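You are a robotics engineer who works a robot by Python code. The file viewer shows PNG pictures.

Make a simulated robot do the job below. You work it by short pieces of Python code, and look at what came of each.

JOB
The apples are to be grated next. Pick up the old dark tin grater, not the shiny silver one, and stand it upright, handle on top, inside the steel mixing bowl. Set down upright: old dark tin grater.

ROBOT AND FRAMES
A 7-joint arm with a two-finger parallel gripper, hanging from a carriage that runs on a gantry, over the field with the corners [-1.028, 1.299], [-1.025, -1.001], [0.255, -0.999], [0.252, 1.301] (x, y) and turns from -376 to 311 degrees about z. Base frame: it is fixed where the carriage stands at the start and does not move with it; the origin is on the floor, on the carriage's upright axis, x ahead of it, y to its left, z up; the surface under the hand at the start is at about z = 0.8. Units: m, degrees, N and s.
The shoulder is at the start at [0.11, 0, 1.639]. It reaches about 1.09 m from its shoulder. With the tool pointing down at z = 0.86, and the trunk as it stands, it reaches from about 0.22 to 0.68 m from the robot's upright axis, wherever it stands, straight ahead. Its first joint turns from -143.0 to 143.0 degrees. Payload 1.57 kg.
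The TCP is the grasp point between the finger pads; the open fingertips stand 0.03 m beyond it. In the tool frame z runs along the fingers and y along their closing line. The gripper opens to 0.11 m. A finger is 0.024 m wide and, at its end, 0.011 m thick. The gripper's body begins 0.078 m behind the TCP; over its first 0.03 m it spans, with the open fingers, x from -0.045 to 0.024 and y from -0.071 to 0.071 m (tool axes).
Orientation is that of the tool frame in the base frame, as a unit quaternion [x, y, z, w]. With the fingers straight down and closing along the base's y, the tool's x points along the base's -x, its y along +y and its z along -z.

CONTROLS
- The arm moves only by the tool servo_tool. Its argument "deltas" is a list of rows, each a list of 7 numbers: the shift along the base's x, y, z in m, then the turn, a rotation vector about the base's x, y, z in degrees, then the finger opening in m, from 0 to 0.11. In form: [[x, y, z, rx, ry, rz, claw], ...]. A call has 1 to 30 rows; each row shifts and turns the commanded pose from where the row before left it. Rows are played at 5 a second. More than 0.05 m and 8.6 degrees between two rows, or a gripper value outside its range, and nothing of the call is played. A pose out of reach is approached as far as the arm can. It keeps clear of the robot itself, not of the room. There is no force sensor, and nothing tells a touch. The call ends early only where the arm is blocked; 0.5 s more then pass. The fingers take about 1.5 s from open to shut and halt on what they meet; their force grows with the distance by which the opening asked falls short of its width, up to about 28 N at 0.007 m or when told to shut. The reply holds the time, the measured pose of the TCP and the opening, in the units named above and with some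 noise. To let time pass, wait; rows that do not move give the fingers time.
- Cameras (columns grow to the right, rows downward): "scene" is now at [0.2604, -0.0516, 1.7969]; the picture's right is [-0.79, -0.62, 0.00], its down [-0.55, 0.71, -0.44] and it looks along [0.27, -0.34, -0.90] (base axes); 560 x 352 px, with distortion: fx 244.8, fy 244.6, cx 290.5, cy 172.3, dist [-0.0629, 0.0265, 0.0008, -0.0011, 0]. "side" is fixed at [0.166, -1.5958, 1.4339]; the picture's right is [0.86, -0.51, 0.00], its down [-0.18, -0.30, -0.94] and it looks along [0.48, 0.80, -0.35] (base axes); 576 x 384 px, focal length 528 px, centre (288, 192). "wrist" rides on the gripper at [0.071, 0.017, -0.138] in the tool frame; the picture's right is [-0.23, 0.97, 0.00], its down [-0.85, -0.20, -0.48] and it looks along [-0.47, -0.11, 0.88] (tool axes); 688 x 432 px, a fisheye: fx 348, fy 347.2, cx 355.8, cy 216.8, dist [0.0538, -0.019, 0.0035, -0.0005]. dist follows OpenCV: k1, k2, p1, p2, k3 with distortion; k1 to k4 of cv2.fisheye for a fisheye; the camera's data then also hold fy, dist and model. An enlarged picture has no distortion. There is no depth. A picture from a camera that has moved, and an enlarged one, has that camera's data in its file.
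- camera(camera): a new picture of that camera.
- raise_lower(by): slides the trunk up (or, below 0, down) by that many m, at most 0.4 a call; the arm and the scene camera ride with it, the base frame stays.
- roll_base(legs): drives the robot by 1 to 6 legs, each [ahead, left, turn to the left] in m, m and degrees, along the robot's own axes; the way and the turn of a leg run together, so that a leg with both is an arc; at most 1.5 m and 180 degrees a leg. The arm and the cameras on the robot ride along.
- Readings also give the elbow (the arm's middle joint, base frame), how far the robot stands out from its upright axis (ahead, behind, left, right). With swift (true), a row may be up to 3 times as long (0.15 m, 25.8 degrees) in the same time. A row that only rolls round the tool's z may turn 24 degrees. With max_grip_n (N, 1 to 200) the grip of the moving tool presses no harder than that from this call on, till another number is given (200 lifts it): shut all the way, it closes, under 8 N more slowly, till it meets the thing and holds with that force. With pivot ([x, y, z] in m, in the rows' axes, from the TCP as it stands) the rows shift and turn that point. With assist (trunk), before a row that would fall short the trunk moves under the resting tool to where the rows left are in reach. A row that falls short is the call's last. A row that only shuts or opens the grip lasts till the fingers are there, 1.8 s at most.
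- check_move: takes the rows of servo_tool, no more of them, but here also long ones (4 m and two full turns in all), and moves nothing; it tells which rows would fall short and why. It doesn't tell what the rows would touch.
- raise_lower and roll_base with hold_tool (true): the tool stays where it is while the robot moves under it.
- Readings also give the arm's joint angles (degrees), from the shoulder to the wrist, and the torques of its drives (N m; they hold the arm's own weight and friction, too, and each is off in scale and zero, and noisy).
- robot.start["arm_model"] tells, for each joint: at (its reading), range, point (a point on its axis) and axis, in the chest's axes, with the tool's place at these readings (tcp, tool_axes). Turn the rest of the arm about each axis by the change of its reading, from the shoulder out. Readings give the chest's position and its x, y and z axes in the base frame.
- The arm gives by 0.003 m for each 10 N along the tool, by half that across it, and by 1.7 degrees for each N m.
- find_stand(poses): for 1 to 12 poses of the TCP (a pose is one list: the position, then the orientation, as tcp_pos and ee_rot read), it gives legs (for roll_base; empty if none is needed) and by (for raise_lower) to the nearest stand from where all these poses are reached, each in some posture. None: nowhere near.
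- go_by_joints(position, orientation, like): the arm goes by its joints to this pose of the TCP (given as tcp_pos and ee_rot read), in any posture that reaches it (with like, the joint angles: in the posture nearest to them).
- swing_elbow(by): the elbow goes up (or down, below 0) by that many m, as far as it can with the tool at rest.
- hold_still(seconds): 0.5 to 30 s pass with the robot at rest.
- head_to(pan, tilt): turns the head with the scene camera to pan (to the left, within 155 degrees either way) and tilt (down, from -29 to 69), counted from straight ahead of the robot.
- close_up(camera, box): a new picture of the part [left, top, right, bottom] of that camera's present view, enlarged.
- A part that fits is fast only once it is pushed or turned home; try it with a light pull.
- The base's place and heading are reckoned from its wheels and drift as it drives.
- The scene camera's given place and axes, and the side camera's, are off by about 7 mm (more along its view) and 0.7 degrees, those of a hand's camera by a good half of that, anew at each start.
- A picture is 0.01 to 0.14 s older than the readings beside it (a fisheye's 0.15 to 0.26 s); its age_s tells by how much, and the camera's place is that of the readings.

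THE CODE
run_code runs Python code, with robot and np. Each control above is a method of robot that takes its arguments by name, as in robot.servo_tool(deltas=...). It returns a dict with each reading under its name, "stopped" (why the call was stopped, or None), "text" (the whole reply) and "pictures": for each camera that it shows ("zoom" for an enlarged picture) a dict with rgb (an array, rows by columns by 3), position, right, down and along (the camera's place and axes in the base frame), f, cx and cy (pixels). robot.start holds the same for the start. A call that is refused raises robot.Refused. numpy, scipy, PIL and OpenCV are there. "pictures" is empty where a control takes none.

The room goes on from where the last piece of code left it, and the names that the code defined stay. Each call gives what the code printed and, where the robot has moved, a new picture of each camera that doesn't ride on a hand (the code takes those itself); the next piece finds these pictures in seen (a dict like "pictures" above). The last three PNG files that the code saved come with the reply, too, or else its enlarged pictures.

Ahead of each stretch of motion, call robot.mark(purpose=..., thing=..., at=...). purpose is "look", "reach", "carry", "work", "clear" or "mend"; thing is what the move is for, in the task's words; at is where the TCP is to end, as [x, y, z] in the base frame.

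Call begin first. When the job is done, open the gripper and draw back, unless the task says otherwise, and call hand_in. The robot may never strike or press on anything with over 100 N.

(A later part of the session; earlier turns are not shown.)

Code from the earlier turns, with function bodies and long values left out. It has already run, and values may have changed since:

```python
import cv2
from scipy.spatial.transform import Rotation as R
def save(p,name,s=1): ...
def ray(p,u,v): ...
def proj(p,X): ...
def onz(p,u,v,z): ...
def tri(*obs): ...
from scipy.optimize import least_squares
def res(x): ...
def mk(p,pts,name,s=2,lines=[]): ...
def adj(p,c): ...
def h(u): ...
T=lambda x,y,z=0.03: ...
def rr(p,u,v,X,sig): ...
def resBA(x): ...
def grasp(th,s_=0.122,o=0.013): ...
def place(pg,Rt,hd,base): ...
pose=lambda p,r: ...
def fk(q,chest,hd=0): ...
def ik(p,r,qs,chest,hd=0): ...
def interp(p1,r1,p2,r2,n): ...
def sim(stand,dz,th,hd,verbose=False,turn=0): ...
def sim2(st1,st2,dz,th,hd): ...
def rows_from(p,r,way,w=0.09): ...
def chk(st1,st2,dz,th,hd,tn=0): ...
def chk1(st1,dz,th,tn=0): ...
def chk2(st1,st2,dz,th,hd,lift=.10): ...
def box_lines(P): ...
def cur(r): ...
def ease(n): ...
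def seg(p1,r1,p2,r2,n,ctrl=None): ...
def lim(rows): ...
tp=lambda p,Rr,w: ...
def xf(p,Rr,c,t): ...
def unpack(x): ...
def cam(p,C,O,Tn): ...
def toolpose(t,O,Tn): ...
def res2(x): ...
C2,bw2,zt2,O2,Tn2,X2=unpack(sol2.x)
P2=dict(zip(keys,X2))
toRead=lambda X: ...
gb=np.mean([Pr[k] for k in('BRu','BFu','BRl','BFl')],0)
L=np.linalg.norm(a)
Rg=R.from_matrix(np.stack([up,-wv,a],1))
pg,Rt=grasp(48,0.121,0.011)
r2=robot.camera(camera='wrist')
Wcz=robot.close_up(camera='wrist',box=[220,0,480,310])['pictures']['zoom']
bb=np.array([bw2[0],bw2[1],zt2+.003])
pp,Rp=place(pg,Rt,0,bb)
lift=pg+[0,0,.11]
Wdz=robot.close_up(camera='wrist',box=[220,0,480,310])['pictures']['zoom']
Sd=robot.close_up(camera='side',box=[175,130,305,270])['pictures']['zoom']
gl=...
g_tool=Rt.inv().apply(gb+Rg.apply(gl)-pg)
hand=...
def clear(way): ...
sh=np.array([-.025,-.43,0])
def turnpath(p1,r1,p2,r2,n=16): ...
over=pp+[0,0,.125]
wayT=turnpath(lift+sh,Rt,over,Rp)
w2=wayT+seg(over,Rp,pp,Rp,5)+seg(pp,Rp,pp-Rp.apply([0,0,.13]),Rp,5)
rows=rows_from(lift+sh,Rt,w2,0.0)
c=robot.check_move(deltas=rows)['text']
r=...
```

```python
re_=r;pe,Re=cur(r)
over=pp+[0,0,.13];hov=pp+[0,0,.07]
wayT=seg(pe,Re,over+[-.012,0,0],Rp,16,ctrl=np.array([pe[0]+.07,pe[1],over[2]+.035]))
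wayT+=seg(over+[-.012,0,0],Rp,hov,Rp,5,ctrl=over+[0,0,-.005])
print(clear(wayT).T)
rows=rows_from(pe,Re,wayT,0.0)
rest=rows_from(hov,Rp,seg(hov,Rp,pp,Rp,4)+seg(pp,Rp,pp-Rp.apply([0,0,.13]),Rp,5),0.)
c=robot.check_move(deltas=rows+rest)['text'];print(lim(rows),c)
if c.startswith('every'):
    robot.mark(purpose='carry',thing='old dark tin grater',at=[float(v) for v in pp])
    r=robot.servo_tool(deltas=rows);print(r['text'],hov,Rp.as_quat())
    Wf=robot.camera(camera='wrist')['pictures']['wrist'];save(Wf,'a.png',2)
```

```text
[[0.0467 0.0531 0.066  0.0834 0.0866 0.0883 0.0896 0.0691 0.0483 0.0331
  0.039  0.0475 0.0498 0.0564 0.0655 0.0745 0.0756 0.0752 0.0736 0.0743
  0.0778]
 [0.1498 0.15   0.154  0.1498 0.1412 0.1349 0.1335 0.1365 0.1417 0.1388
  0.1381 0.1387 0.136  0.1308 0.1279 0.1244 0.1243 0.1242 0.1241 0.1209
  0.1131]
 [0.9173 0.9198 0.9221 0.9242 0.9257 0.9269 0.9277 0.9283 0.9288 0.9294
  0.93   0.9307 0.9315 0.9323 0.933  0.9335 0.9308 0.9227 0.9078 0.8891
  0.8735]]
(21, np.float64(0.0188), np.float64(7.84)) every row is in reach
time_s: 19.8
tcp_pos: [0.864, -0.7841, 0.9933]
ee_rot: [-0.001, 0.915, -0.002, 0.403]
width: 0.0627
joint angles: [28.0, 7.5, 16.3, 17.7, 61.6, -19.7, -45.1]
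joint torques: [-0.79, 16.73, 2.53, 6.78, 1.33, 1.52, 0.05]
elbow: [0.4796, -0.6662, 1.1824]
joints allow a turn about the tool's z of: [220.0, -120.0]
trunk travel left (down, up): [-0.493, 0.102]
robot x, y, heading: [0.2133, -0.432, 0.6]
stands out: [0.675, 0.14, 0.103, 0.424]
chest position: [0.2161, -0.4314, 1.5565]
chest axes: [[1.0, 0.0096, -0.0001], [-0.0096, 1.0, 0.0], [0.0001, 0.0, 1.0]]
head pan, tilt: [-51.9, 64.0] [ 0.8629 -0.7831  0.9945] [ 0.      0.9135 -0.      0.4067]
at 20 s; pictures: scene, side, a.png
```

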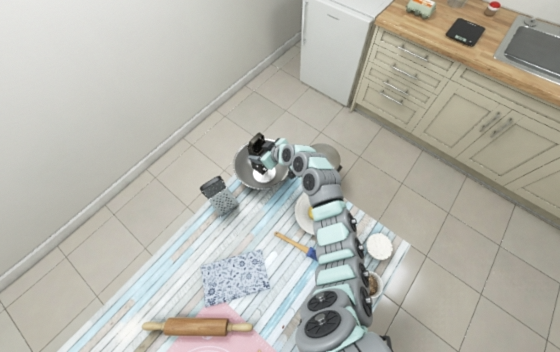

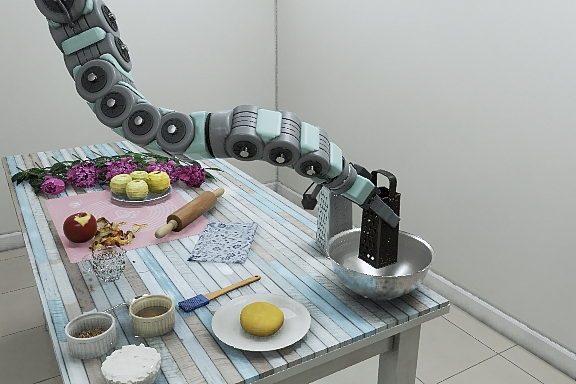

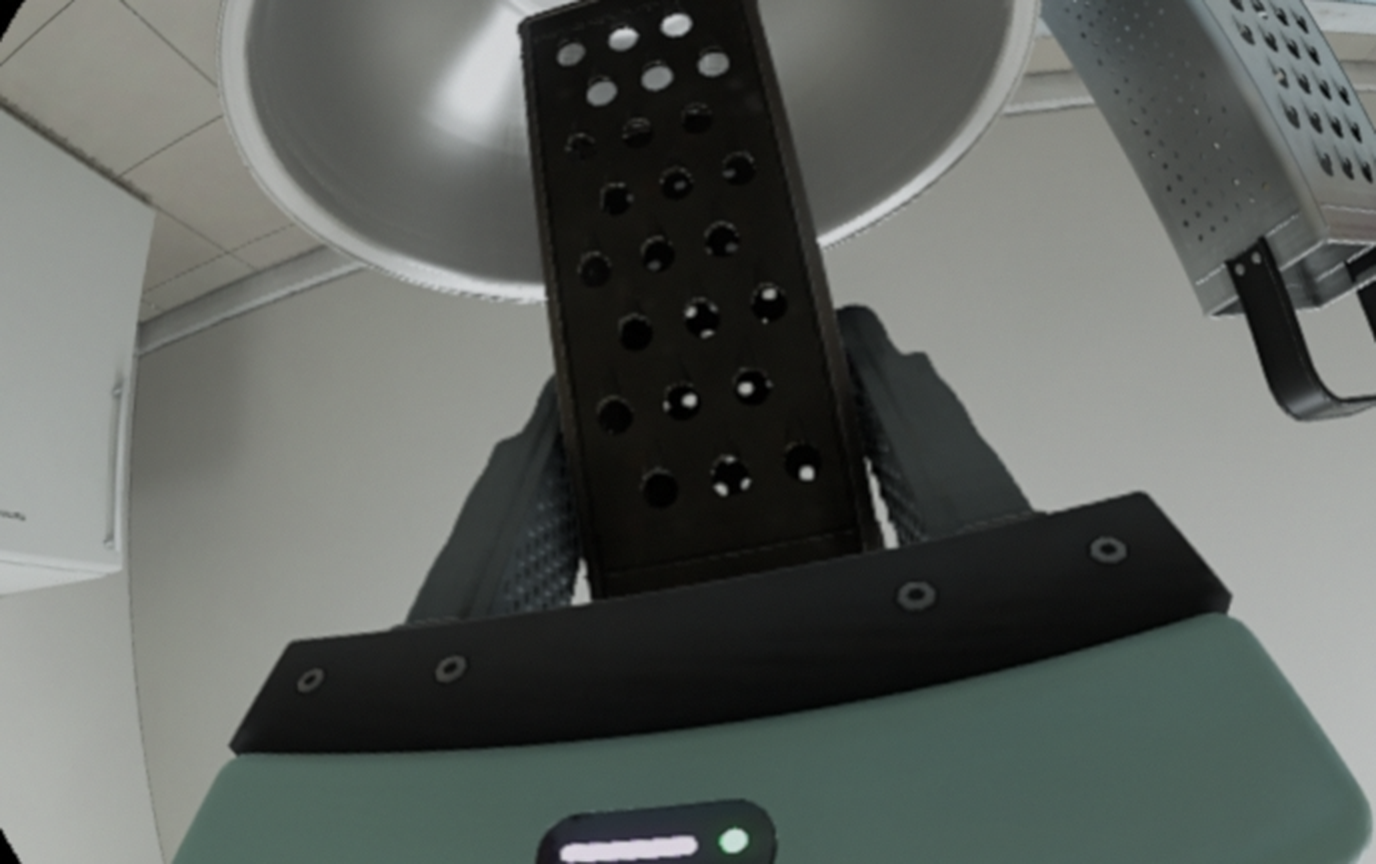

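```python
rf=r;pf,Rf=cur(r)
Sf=robot.close_up(camera='side',box=[300,160,460,305])['pictures']['zoom']
Sf2=robot.close_up(camera='side',box=[335,205,425,275])['pictures']['zoom']
Cf=robot.close_up(camera='scene',box=[220,128,305,196])['pictures']['zoom']
save(Sf,'a.png',2);save(Sf2,'b.png',2);save(Cf,'c.png',2.5)
```

```text
at 20 s; pictures: a.png, b.png, c.png
```

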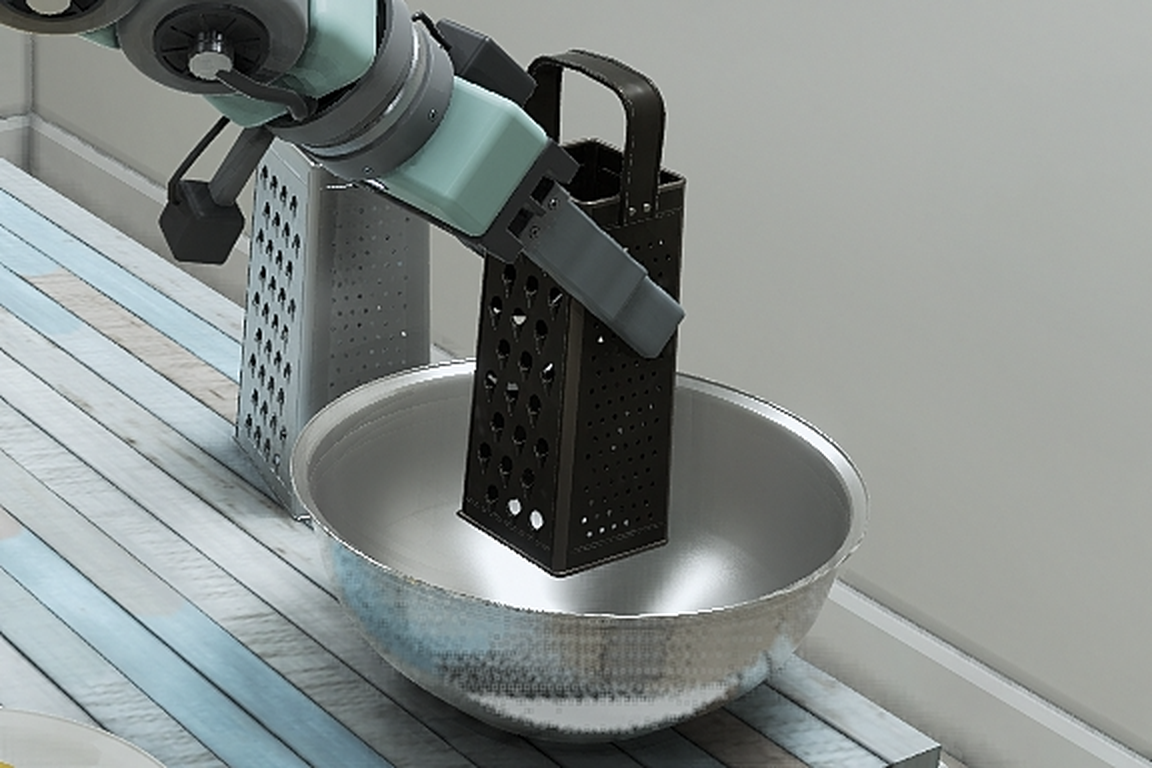

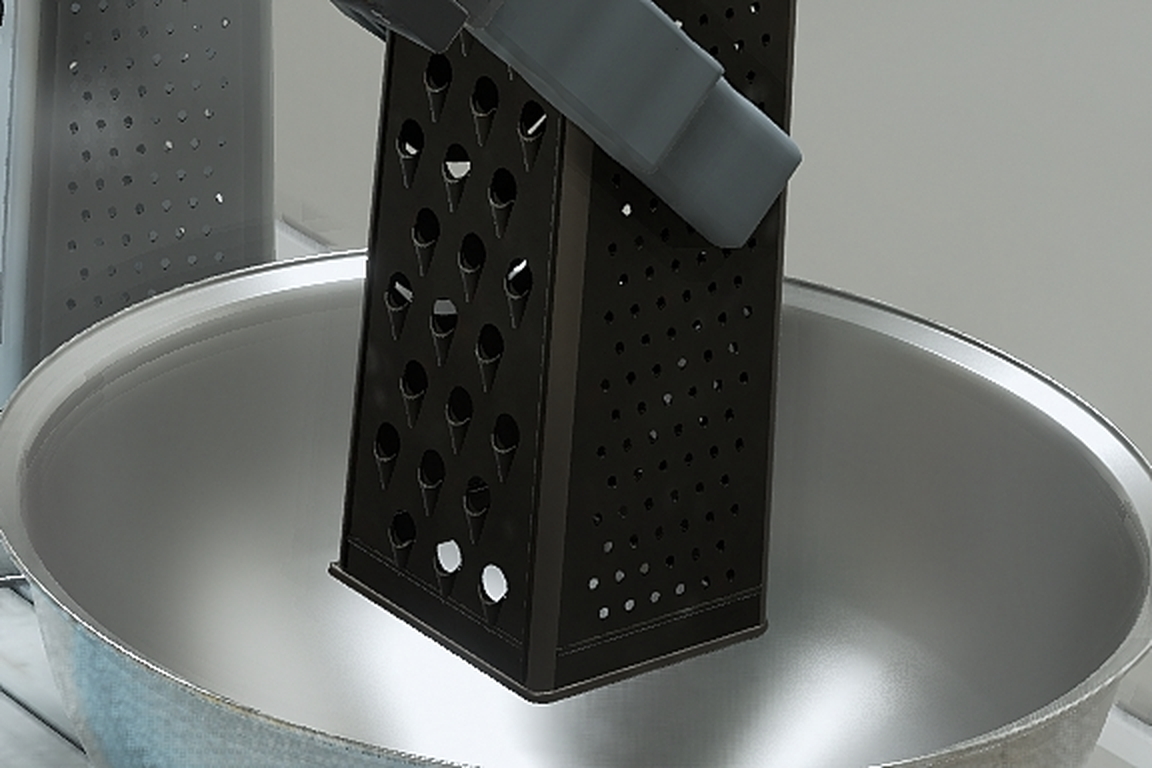

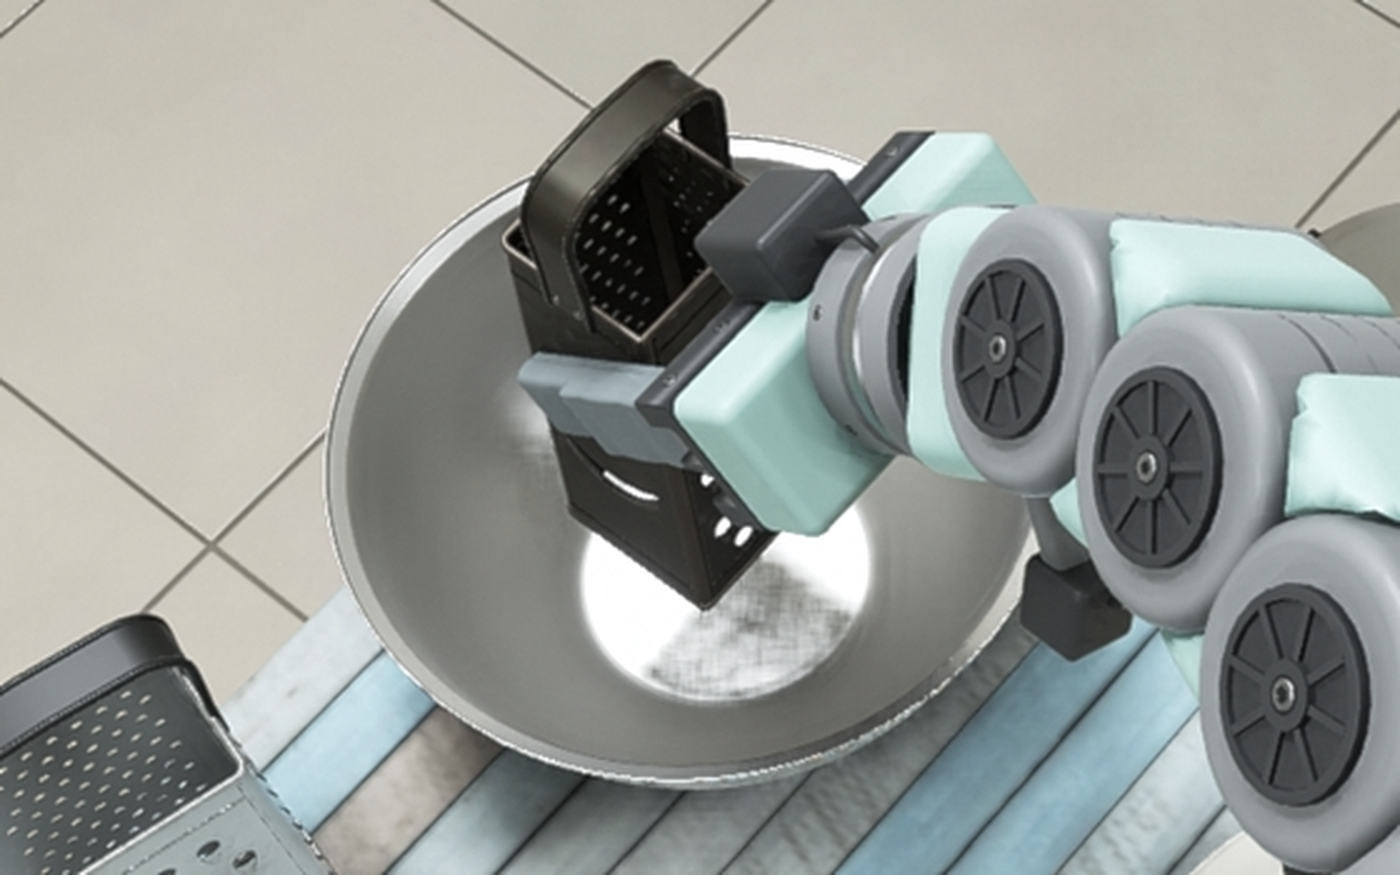

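```python
def dims():
    d=lambda a_,b_:np.linalg.norm(P2[a_]-P2[b_])
    return d('BRu','BFu')/2,d('BRu','BRl')/2,d('TRu','TFu')/2,L
by,bx,ty,Lg=dims();tx=ty-(by-bx);print(by,bx,ty,tx,Lg)
M={'BRu':(bx,-by,0),'BFu':(bx,by,0),'BRl':(-bx,-by,0),'BFl':(-bx,by,0),'TRu':(tx,-ty,Lg),'TFu':(tx,ty,Lg),'TRl':(-tx,-ty,Lg),'TFl':(-tx,ty,Lg)}
go=[(Sf2,2,'BRu',329,570),(Sf2,2,'BFu',540,701),(Sf2,2,'BFl',767,629),(Sf,2,'TFl',685,180),(Sf,2,'TRl',590,139),
(Cf,2.5,'BRl',568,511),(Cf,2.5,'BRu',705,609),(Cf,2.5,'TRl',502,238),(Cf,2.5,'TRu',640,341),(Wf,2,'BFu',520,22)]
rimC=[(323,470),(350,345),(420,245),(525,175),(760,133),(860,158),(930,695),(830,755),(680,783),(520,750),(400,672),(340,570)]
flatC=[(581,580),(595,640),(650,688),(720,702),(800,683),(855,630),(873,570),(860,515)]
rimS=[(290,465),(330,405),(400,372),(470,358),(690,373),(780,405),(850,460),(870,505),(840,562),(760,600),(630,618),(500,606),(390,570),(315,520)]
rimW=[(217,60),(232,140),(290,220),(380,272),(470,295),(545,301),(825,249),(920,197),(1000,115),(1032,50)]
hs=lambda u,s:(u+.5)/s-.5
g_p=Rt.inv().apply(gb-pg);g_R=Rt.inv()*Rg
gp0=pf+Rf.apply(g_p);gR0=Rf*g_R;print('predicted',gp0,gR0.apply([0,0,1]))
def cams3(x):
    O=x[12:16];Z=R.from_euler('z',O[2]);c=np.array([.215,-.43,0]);t=np.r_[O[:2],O[3]]
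    d={id(Sf):adj(Sf,C2[1]),id(Sf2):adj(Sf2,C2[1]),id(Cf):xf(adj(Cf,C2[0]+np.r_[0,0,0,x[22:25]]),Z,c,t),id(Wf):xf(xf(adj(Wf,C2[2]),R.from_rotvec(x[19:22]),pf,x[16:19]),Z,c,t)}
    return d,Z,c,t
def res3(x):
    A,Z,c,t=cams3(x);gp=x[:3];gR=R.from_rotvec(x[3:6])*gR0;bw=x[6:10];out=[]
    for p,s_,k,u,v in go:
        o,d=ray(A[id(p)],hs(u,s_),hs(v,s_));out+=list(np.cross(d,gp+gR.apply(M[k])-o)/.0008)
    for p,s_,pts_,z,rad in((Cf,2.5,rimC,bw[2],bw[3]),(Sf,2,rimS,bw[2],bw[3]),(Wf,2,rimW,bw[2],bw[3]),(Cf,2.5,flatC,x[10],x[11])):
        for u,v in pts_:
            Y=onz(A[id(p)],hs(u,s_),hs(v,s_),z);out.append((np.linalg.norm(Y[:2]-bw[:2])-rad)/.001)
    out+=list((bw-bw2)/[.004,.004,.002,.001])+list(x[12:16]/[.006,.006,np.radians(.5),.002])+list(x[16:19]/.002)+list(x[19:22]/np.radians(.5))+list(x[22:25]/np.radians(.15))
    return np.array(out)
s3=least_squares(res3,np.r_[gp0,0,0,0,bw2,.803,.048,np.zeros(13)])
x=s3.x;gR=R.from_rotvec(x[3:6])*gR0;cv=np.sqrt(np.diag(np.linalg.inv(s3.jac.T@s3.jac)))
print('base',x[:3],'axis',gR.apply([0,0,1]),'rot',np.degrees(x[3:6]),'bowl',x[6:10],'flat',x[10:12],'odo',x[12:16],x[16:19],np.degrees(x[19:25]),'rms',np.sqrt(np.mean(s3.fun**2)),np.abs(s3.fun).max(),cv[:12],sep='\n')
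A,Z,c,t=cams3(x)
G={k:x[:3]+gR.apply(v) for k,v in M.items()}
ang=np.linspace(0,2*np.pi,60)
circ=lambda z,r_:[[x[6]+r_*np.cos(q),x[7]+r_*np.sin(q),z] for q in ang]
Ls=[[G[k] for k in('BRu','BFu','BFl','BRl','BRu')],[G[k] for k in('TRu','TFu','TFl','TRl','TRu')],circ(x[8],x[9]),circ(x[10],x[11])]+[[G['B'+k],G['T'+k]] for k in('Ru','Fu','Rl','Fl')]
mk(A[id(Sf)],[],'a.png',2,Ls);mk(A[id(Cf)],[],'b.png',2,Ls);mk(A[id(Wf)],[],'c.png',2,Ls)
```

```text
0.031634500681381815 0.029898500812312327 0.02798009930257287 0.026244099433503382 0.16067189024504136
predicted [ 0.874  -0.7846  0.8722] [0.008  0.0045 1.    ]
base
[ 0.8737 -0.7776  0.8702]
axis
[ 0.0089 -0.0046  1.    ]
rot
[0.535  0.0495 1.8811]
bowl
[ 0.8754 -0.7824  0.8968  0.1199]
flat
[0.8007 0.0515]
odo
[-0.0026  0.002   0.0037  0.0005]
[-0.0027  0.0014  0.0031]
[ 0.1571 -0.7383 -0.1038  0.0164 -0.0968 -0.0107]
rms
0.6918702175723935
1.6313246295019261
[0.0014 0.0016 0.001  0.0042 0.0044 0.0101 0.0014 0.0015 0.001  0.0003
 0.0021 0.0005]
at 20 s; pictures: a.png, b.png, c.png
```

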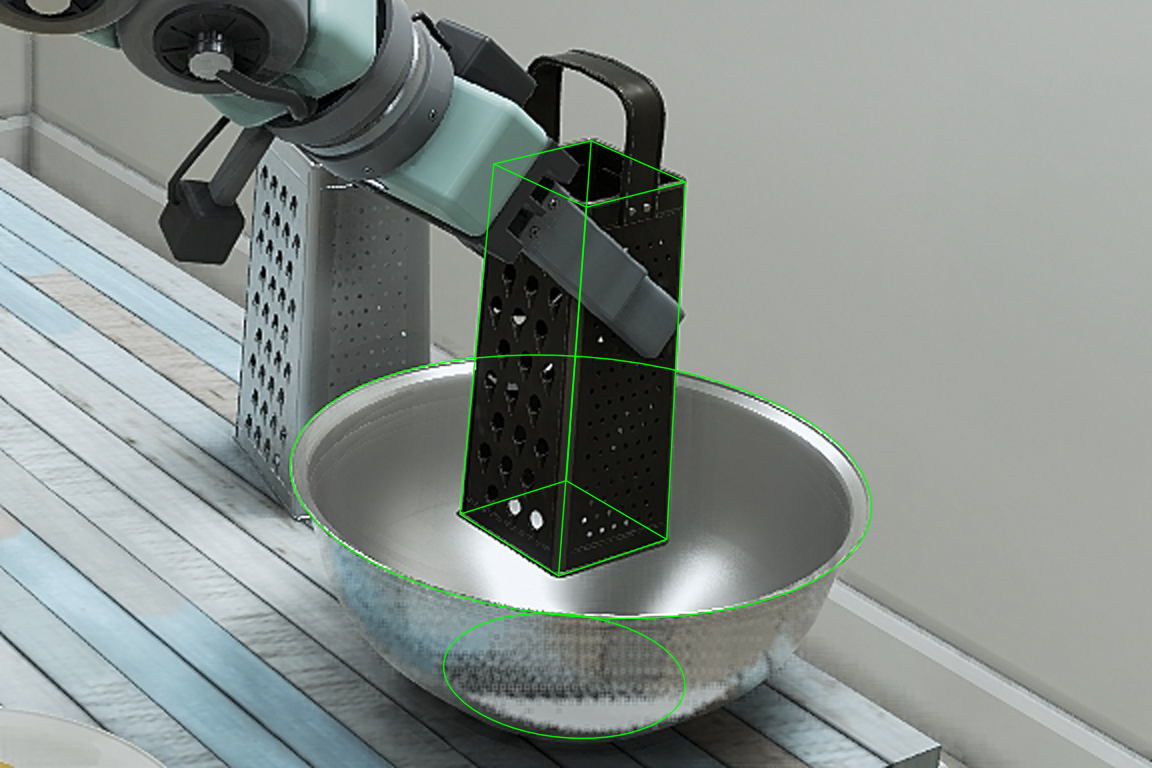

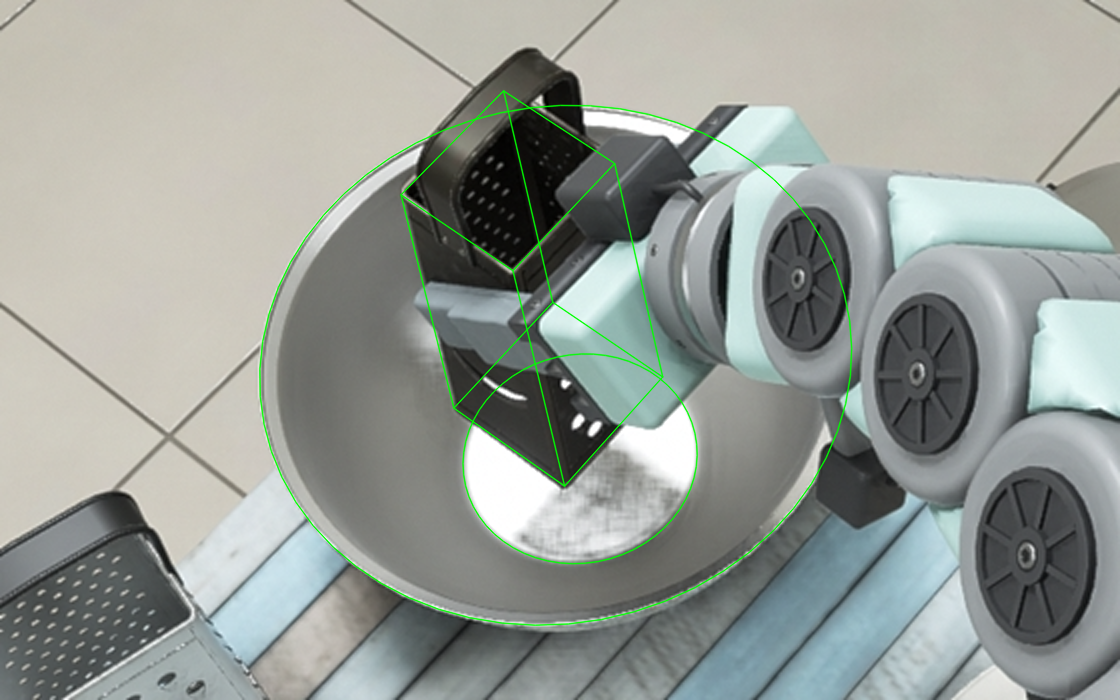

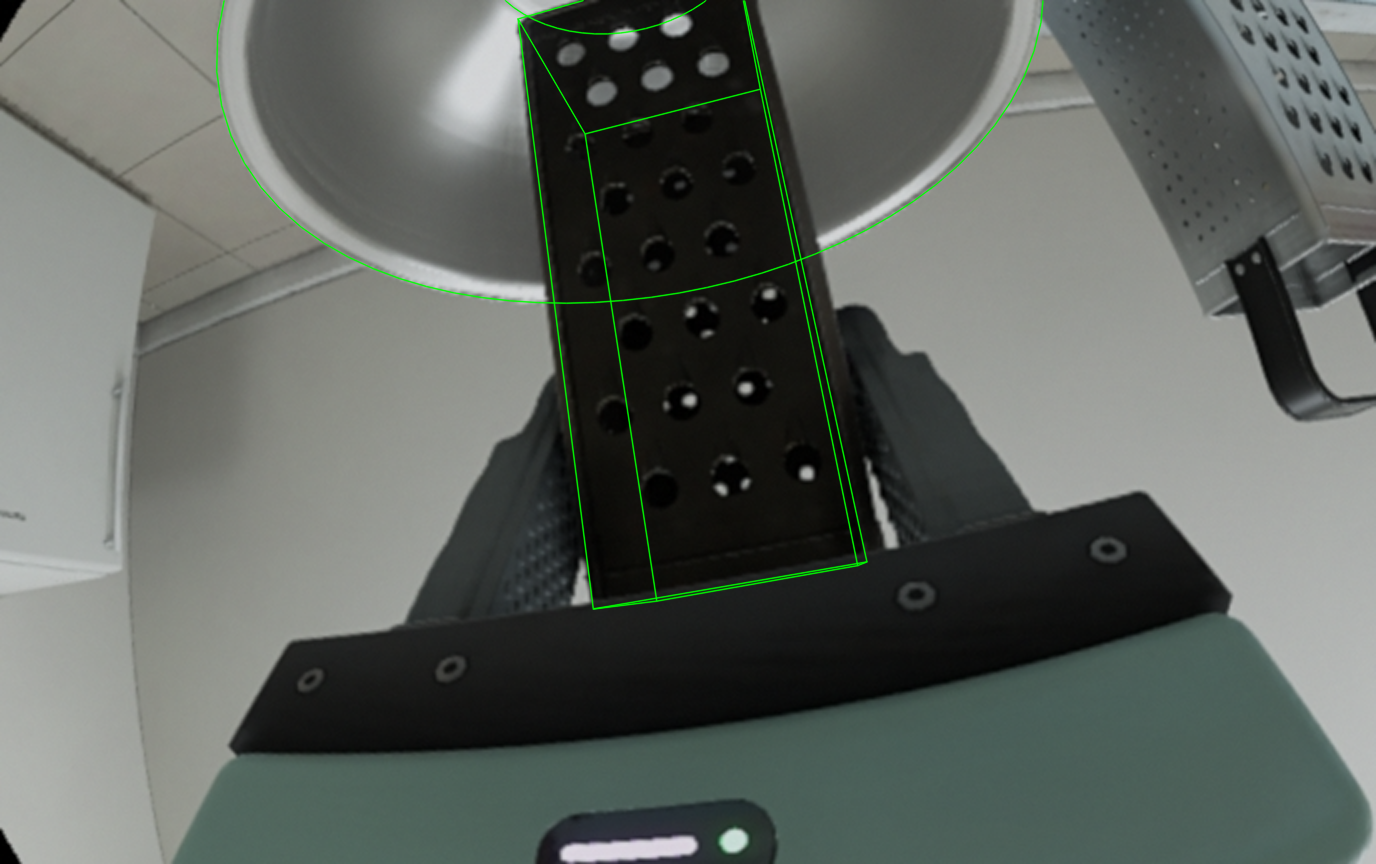

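```python
ax=gR.apply([0,0,1]);dR=R.from_rotvec(np.cross(ax,[0,0,1])*np.array([.7,1,1]))
base_read=x[:3]
rel=Rf.apply(-g_p)  # TCP relative to the grater's base
shift=np.array([x[6]-x[0],(x[7]-x[1])*.95,-.0675])+dR.apply(rel)-rel
pset=hov+shift;Rset=dR*Rp
print(shift,np.degrees(dR.as_rotvec()))
fr=[.12,.34,.58,.77,.89,.96,1.0];fl=[.25,.6,.9,1,1,1,1]
way=[(hov+shift*np.array([l,l,f]),R.from_rotvec(dR.as_rotvec()*l)*Rp) for f,l in zip(fr,fl)]
rows=rows_from(hov,Rp,way,0.0);c=robot.check_move(deltas=rows)['text'];print(lim(rows),c)
if c.startswith('every'):
    robot.mark(purpose='carry',thing='old dark tin grater',at=[float(v) for v in pset])
    r=robot.servo_tool(deltas=rows);print(r['text'],pset,Rset.as_quat())
    Wg=robot.camera(camera='wrist')['pictures']['wrist'];save(Wg,'a.png',2)
    Sg=robot.close_up(camera='side',box=[300,160,460,305])['pictures']['zoom'];save(Sg,'b.png',2)
    Cg=robot.close_up(camera='scene',box=[220,128,305,196])['pictures']['zoom'];save(Cg,'c.png',2.5)
```

```text
[ 0.0006 -0.0041 -0.0676] [-0.1841 -0.5086  0.    ]
(7, np.float64(0.0163), np.float64(0.19)) every row is in reach
time_s: 21.6
tcp_pos: [0.8654, -0.7878, 0.9274]
ee_rot: [0.0, 0.912, -0.002, 0.409]
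width: 0.0627
joint angles: [29.3, 8.7, 12.4, 13.3, 63.4, -17.0, -61.0]
joint torques: [-0.68, 17.26, 2.17, 7.92, 1.53, 1.02, 0.05]
elbow: [0.4959, -0.6528, 1.1569]
joints allow a turn about the tool's z of: [330.0, -110.0]
trunk travel left (down, up): [-0.493, 0.102]
robot x, y, heading: [0.2133, -0.432, 0.6]
stands out: [0.676, 0.14, 0.103, 0.424]
chest position: [0.2161, -0.4314, 1.5565]
chest axes: [[1.0, 0.0097, -0.0002], [-0.0097, 1.0, 0.0001], [0.0002, -0.0001, 1.0]]
head pan, tilt: [-51.9, 64.0] [ 0.8634 -0.7873  0.9269] [-0.0007  0.9117 -0.0015  0.4108]
at 22 s; pictures: scene, side, a.png, b.png, c.png
```

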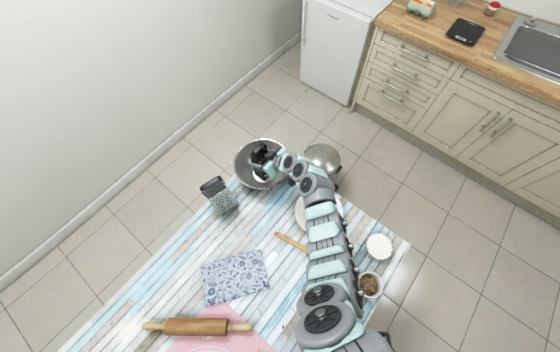

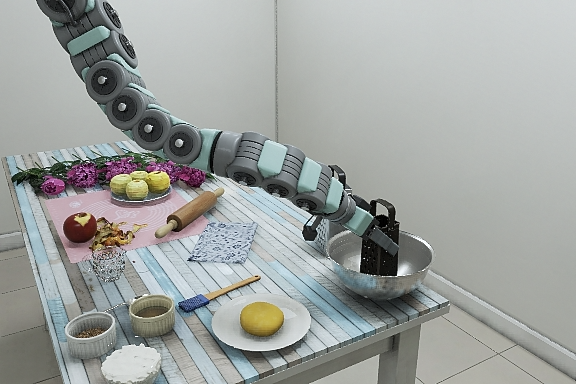

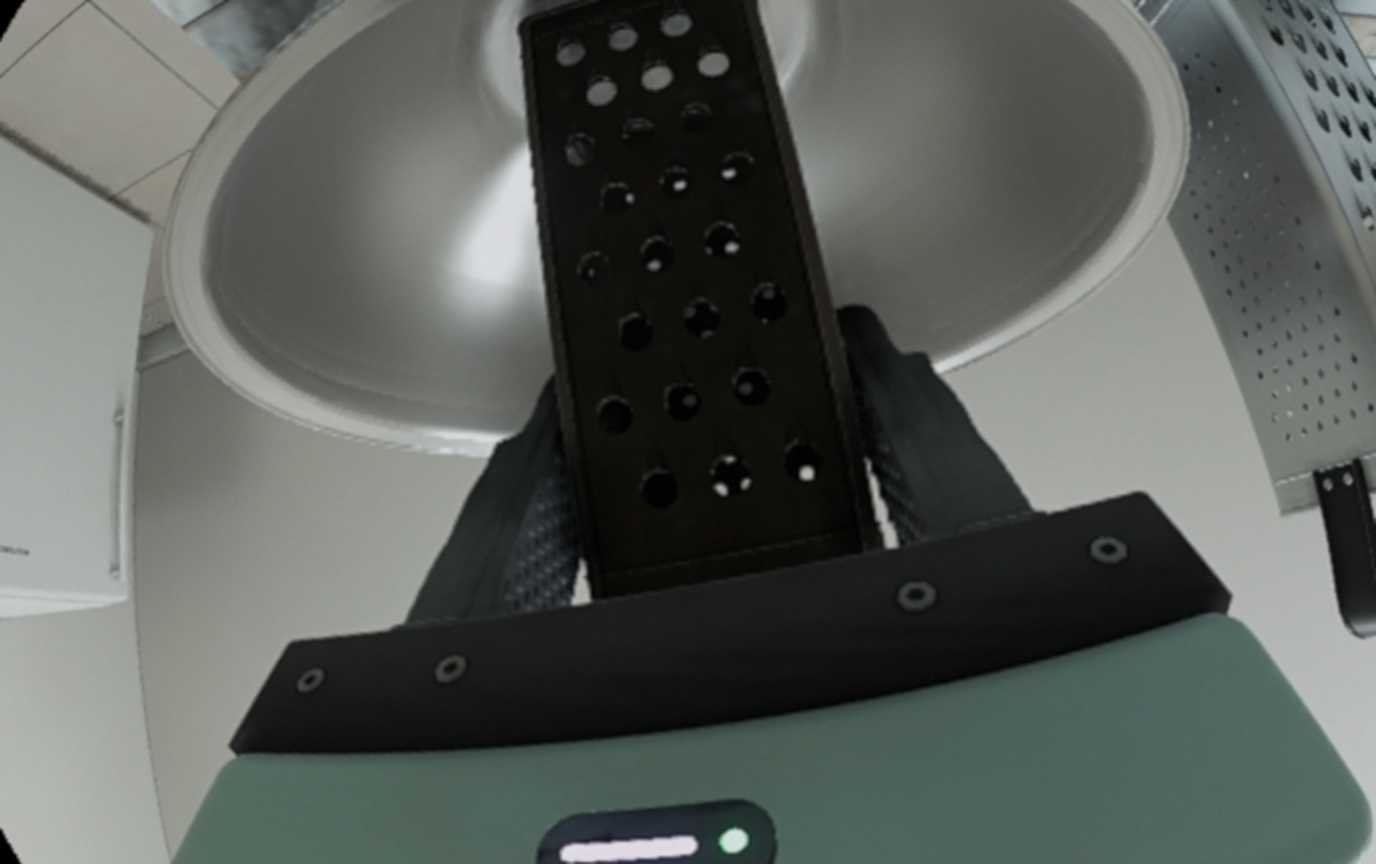

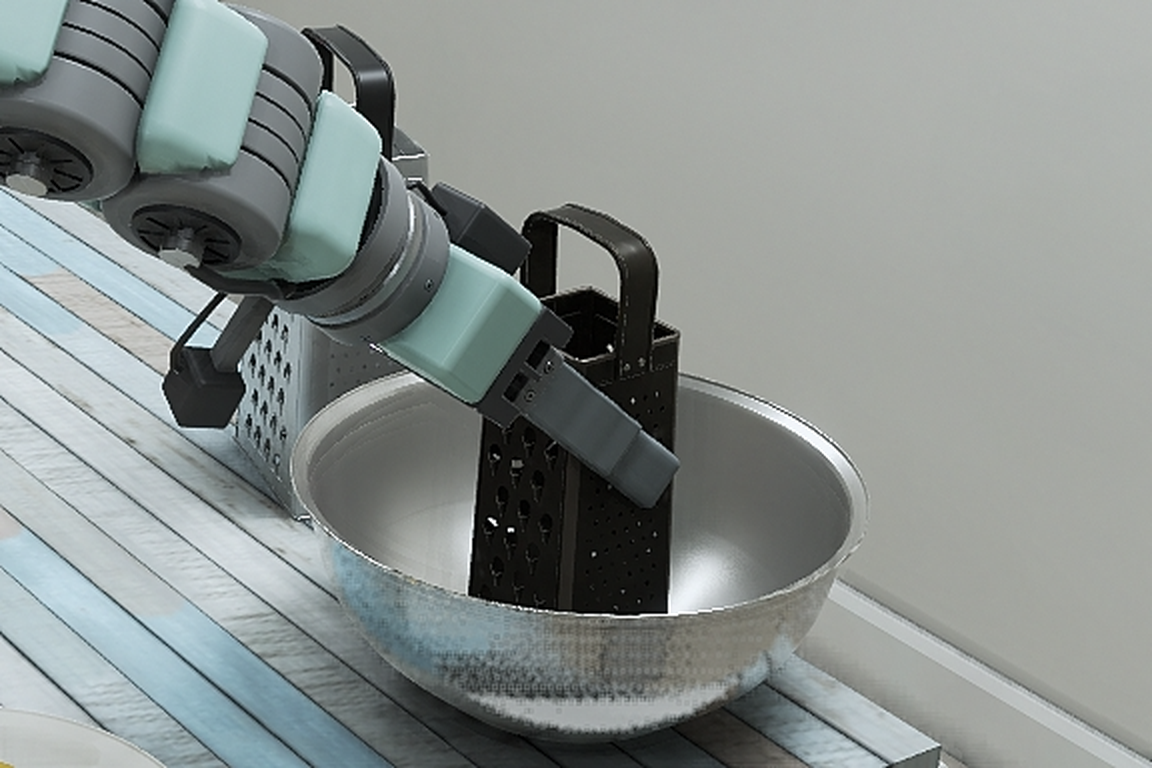

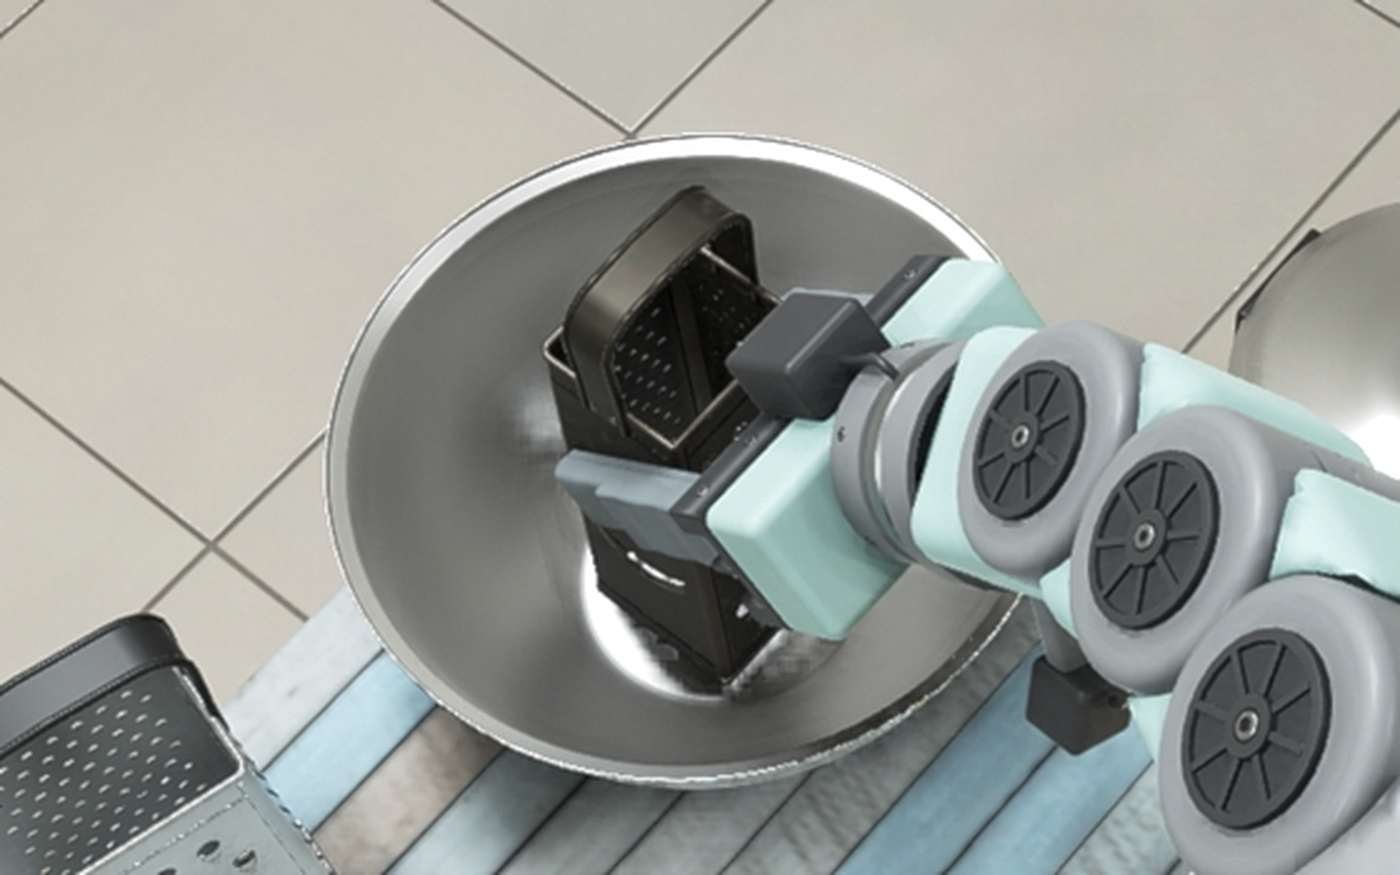

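```python
pset=pset+[0,0,-.003]
robot.mark(purpose='carry',thing='old dark tin grater',at=[float(v) for v in pset])
r=robot.servo_tool(deltas=[[0,0,-.0018,0,0,0,0],[0,0,-.0012,0,0,0,0]]);print(r['text'],pset)
Sh=robot.close_up(camera='side',box=[300,160,460,305])['pictures']['zoom']
Wh=robot.camera(camera='wrist')['pictures']['wrist']
def shiftof(p1,p2,box):
    l,t_,rr_,b=box;g=lambda p:cv2.cvtColor(p['rgb'],cv2.COLOR_RGB2GRAY).astype(np.float32)[t_:b,l:rr_]
    W=np.eye(2,3,dtype=np.float32)
    cv2.findTransformECC(g(p1),g(p2),W,cv2.MOTION_TRANSLATION,(3,100,1e-5),None,3);return W[:,2]
print('px per mm',Sh['f']/1.18/1000)
print('handle',shiftof(Sg,Sh,(270,95,345,150)),'hand',shiftof(Sg,Sh,(190,125,260,190)),'bowl',shiftof(Sg,Sh,(360,190,450,330)),'in hand',shiftof(Wg,Wh,(280,10,380,100)))
```

```text
time_s: 22.1
tcp_pos: [0.8657, -0.7874, 0.9259]
ee_rot: [0.0, 0.913, 0.0, 0.407]
width: 0.0627
joint angles: [29.4, 8.8, 12.3, 13.1, 63.4, -16.9, -61.5]
joint torques: [0.15, 7.56, 1.59, -0.96, 0.67, 0.32, -0.07]
elbow: [0.4948, -0.6527, 1.1563]
joints allow a turn about the tool's z of: [330.0, -110.0]
trunk travel left (down, up): [-0.493, 0.102]
robot x, y, heading: [0.2133, -0.432, 0.6]
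stands out: [0.677, 0.14, 0.103, 0.425]
chest position: [0.2163, -0.4314, 1.5567]
chest axes: [[1.0, 0.0097, 0.0002], [-0.0097, 1.0, 0.0], [-0.0002, 0.0, 1.0]]
head pan, tilt: [-51.9, 64.0] [ 0.8634 -0.7873  0.9239]
px per mm 1.1838983050847458
handle [0.9286 2.049 ] hand [0.9869 2.0007] bowl [0.0097 0.0109] in hand [ 0.0074 -0.057 ]
at 22 s; pictures: scene, side, 163_zoom.png
```

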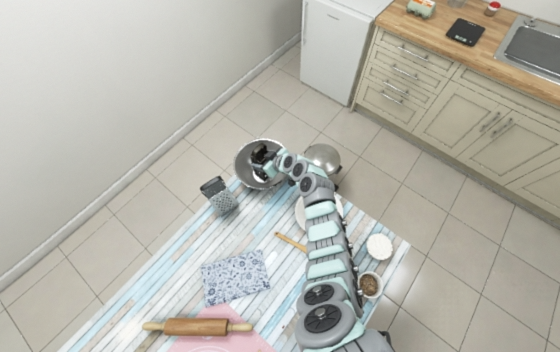

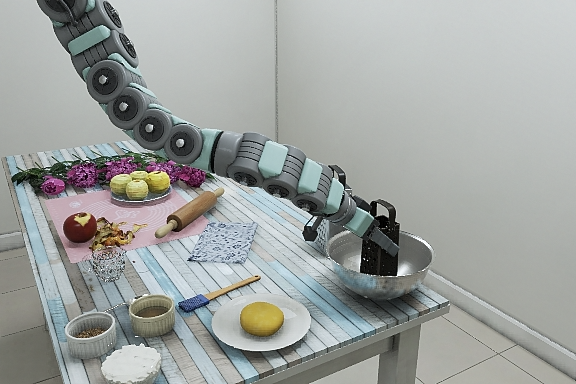

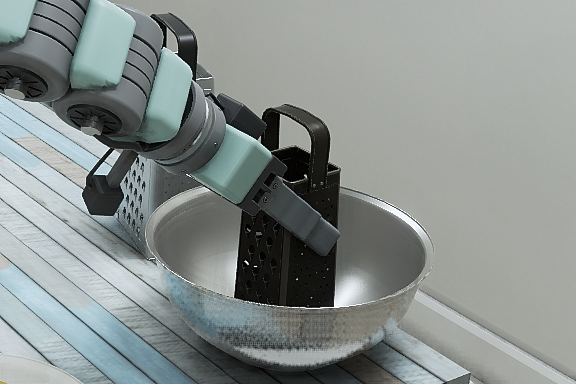

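```python
out=pset-Rset.apply([0,0,.16])
rows=[[0,0,0,0,0,0,.11]]+rows_from(pset,Rset,seg(pset,Rset,out,Rset,8),.11)
c=robot.check_move(deltas=rows)['text'];print(lim(rows),c)
if c.startswith('every'):
    robot.mark(purpose='clear',thing='old dark tin grater',at=[float(v) for v in out])
    r=robot.servo_tool(deltas=rows);print(r['text'])
    Wi=robot.camera(camera='wrist')['pictures']['wrist'];save(Wi,'a.png',2)
    Si=robot.close_up(camera='side',box=[300,160,460,305])['pictures']['zoom'];save(Si,'b.png',2)
    Ci=robot.close_up(camera='scene',box=[220,128,305,196])['pictures']['zoom'];save(Ci,'c.png',2.5)
```

```text
(9, np.float64(0.0247), np.float64(0.0)) every row is in reach
time_s: 25.2
tcp_pos: [0.7446, -0.7864, 1.0299]
ee_rot: [0.0, 0.912, -0.004, 0.41]
width: 0.1099
joint angles: [44.3, 2.9, 20.8, 24.6, 72.6, -22.1, -40.7]
joint torques: [-0.03, 10.84, 1.8, 4.64, 1.27, 0.64, 0.01]
elbow: [0.3596, -0.6644, 1.1866]
joints allow a turn about the tool's z of: [260.0, -130.0]
trunk travel left (down, up): [-0.493, 0.102]
robot x, y, heading: [0.2133, -0.432, 0.6]
stands out: [0.556, 0.14, 0.107, 0.432]
chest position: [0.2163, -0.4314, 1.5562]
chest axes: [[1.0, 0.0097, 0.0001], [-0.0097, 1.0, 0.0], [-0.0001, 0.0, 1.0]]
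head pan, tilt: [-51.9, 64.0]
at 25 s; pictures: scene, side, a.png, b.png, c.png
```

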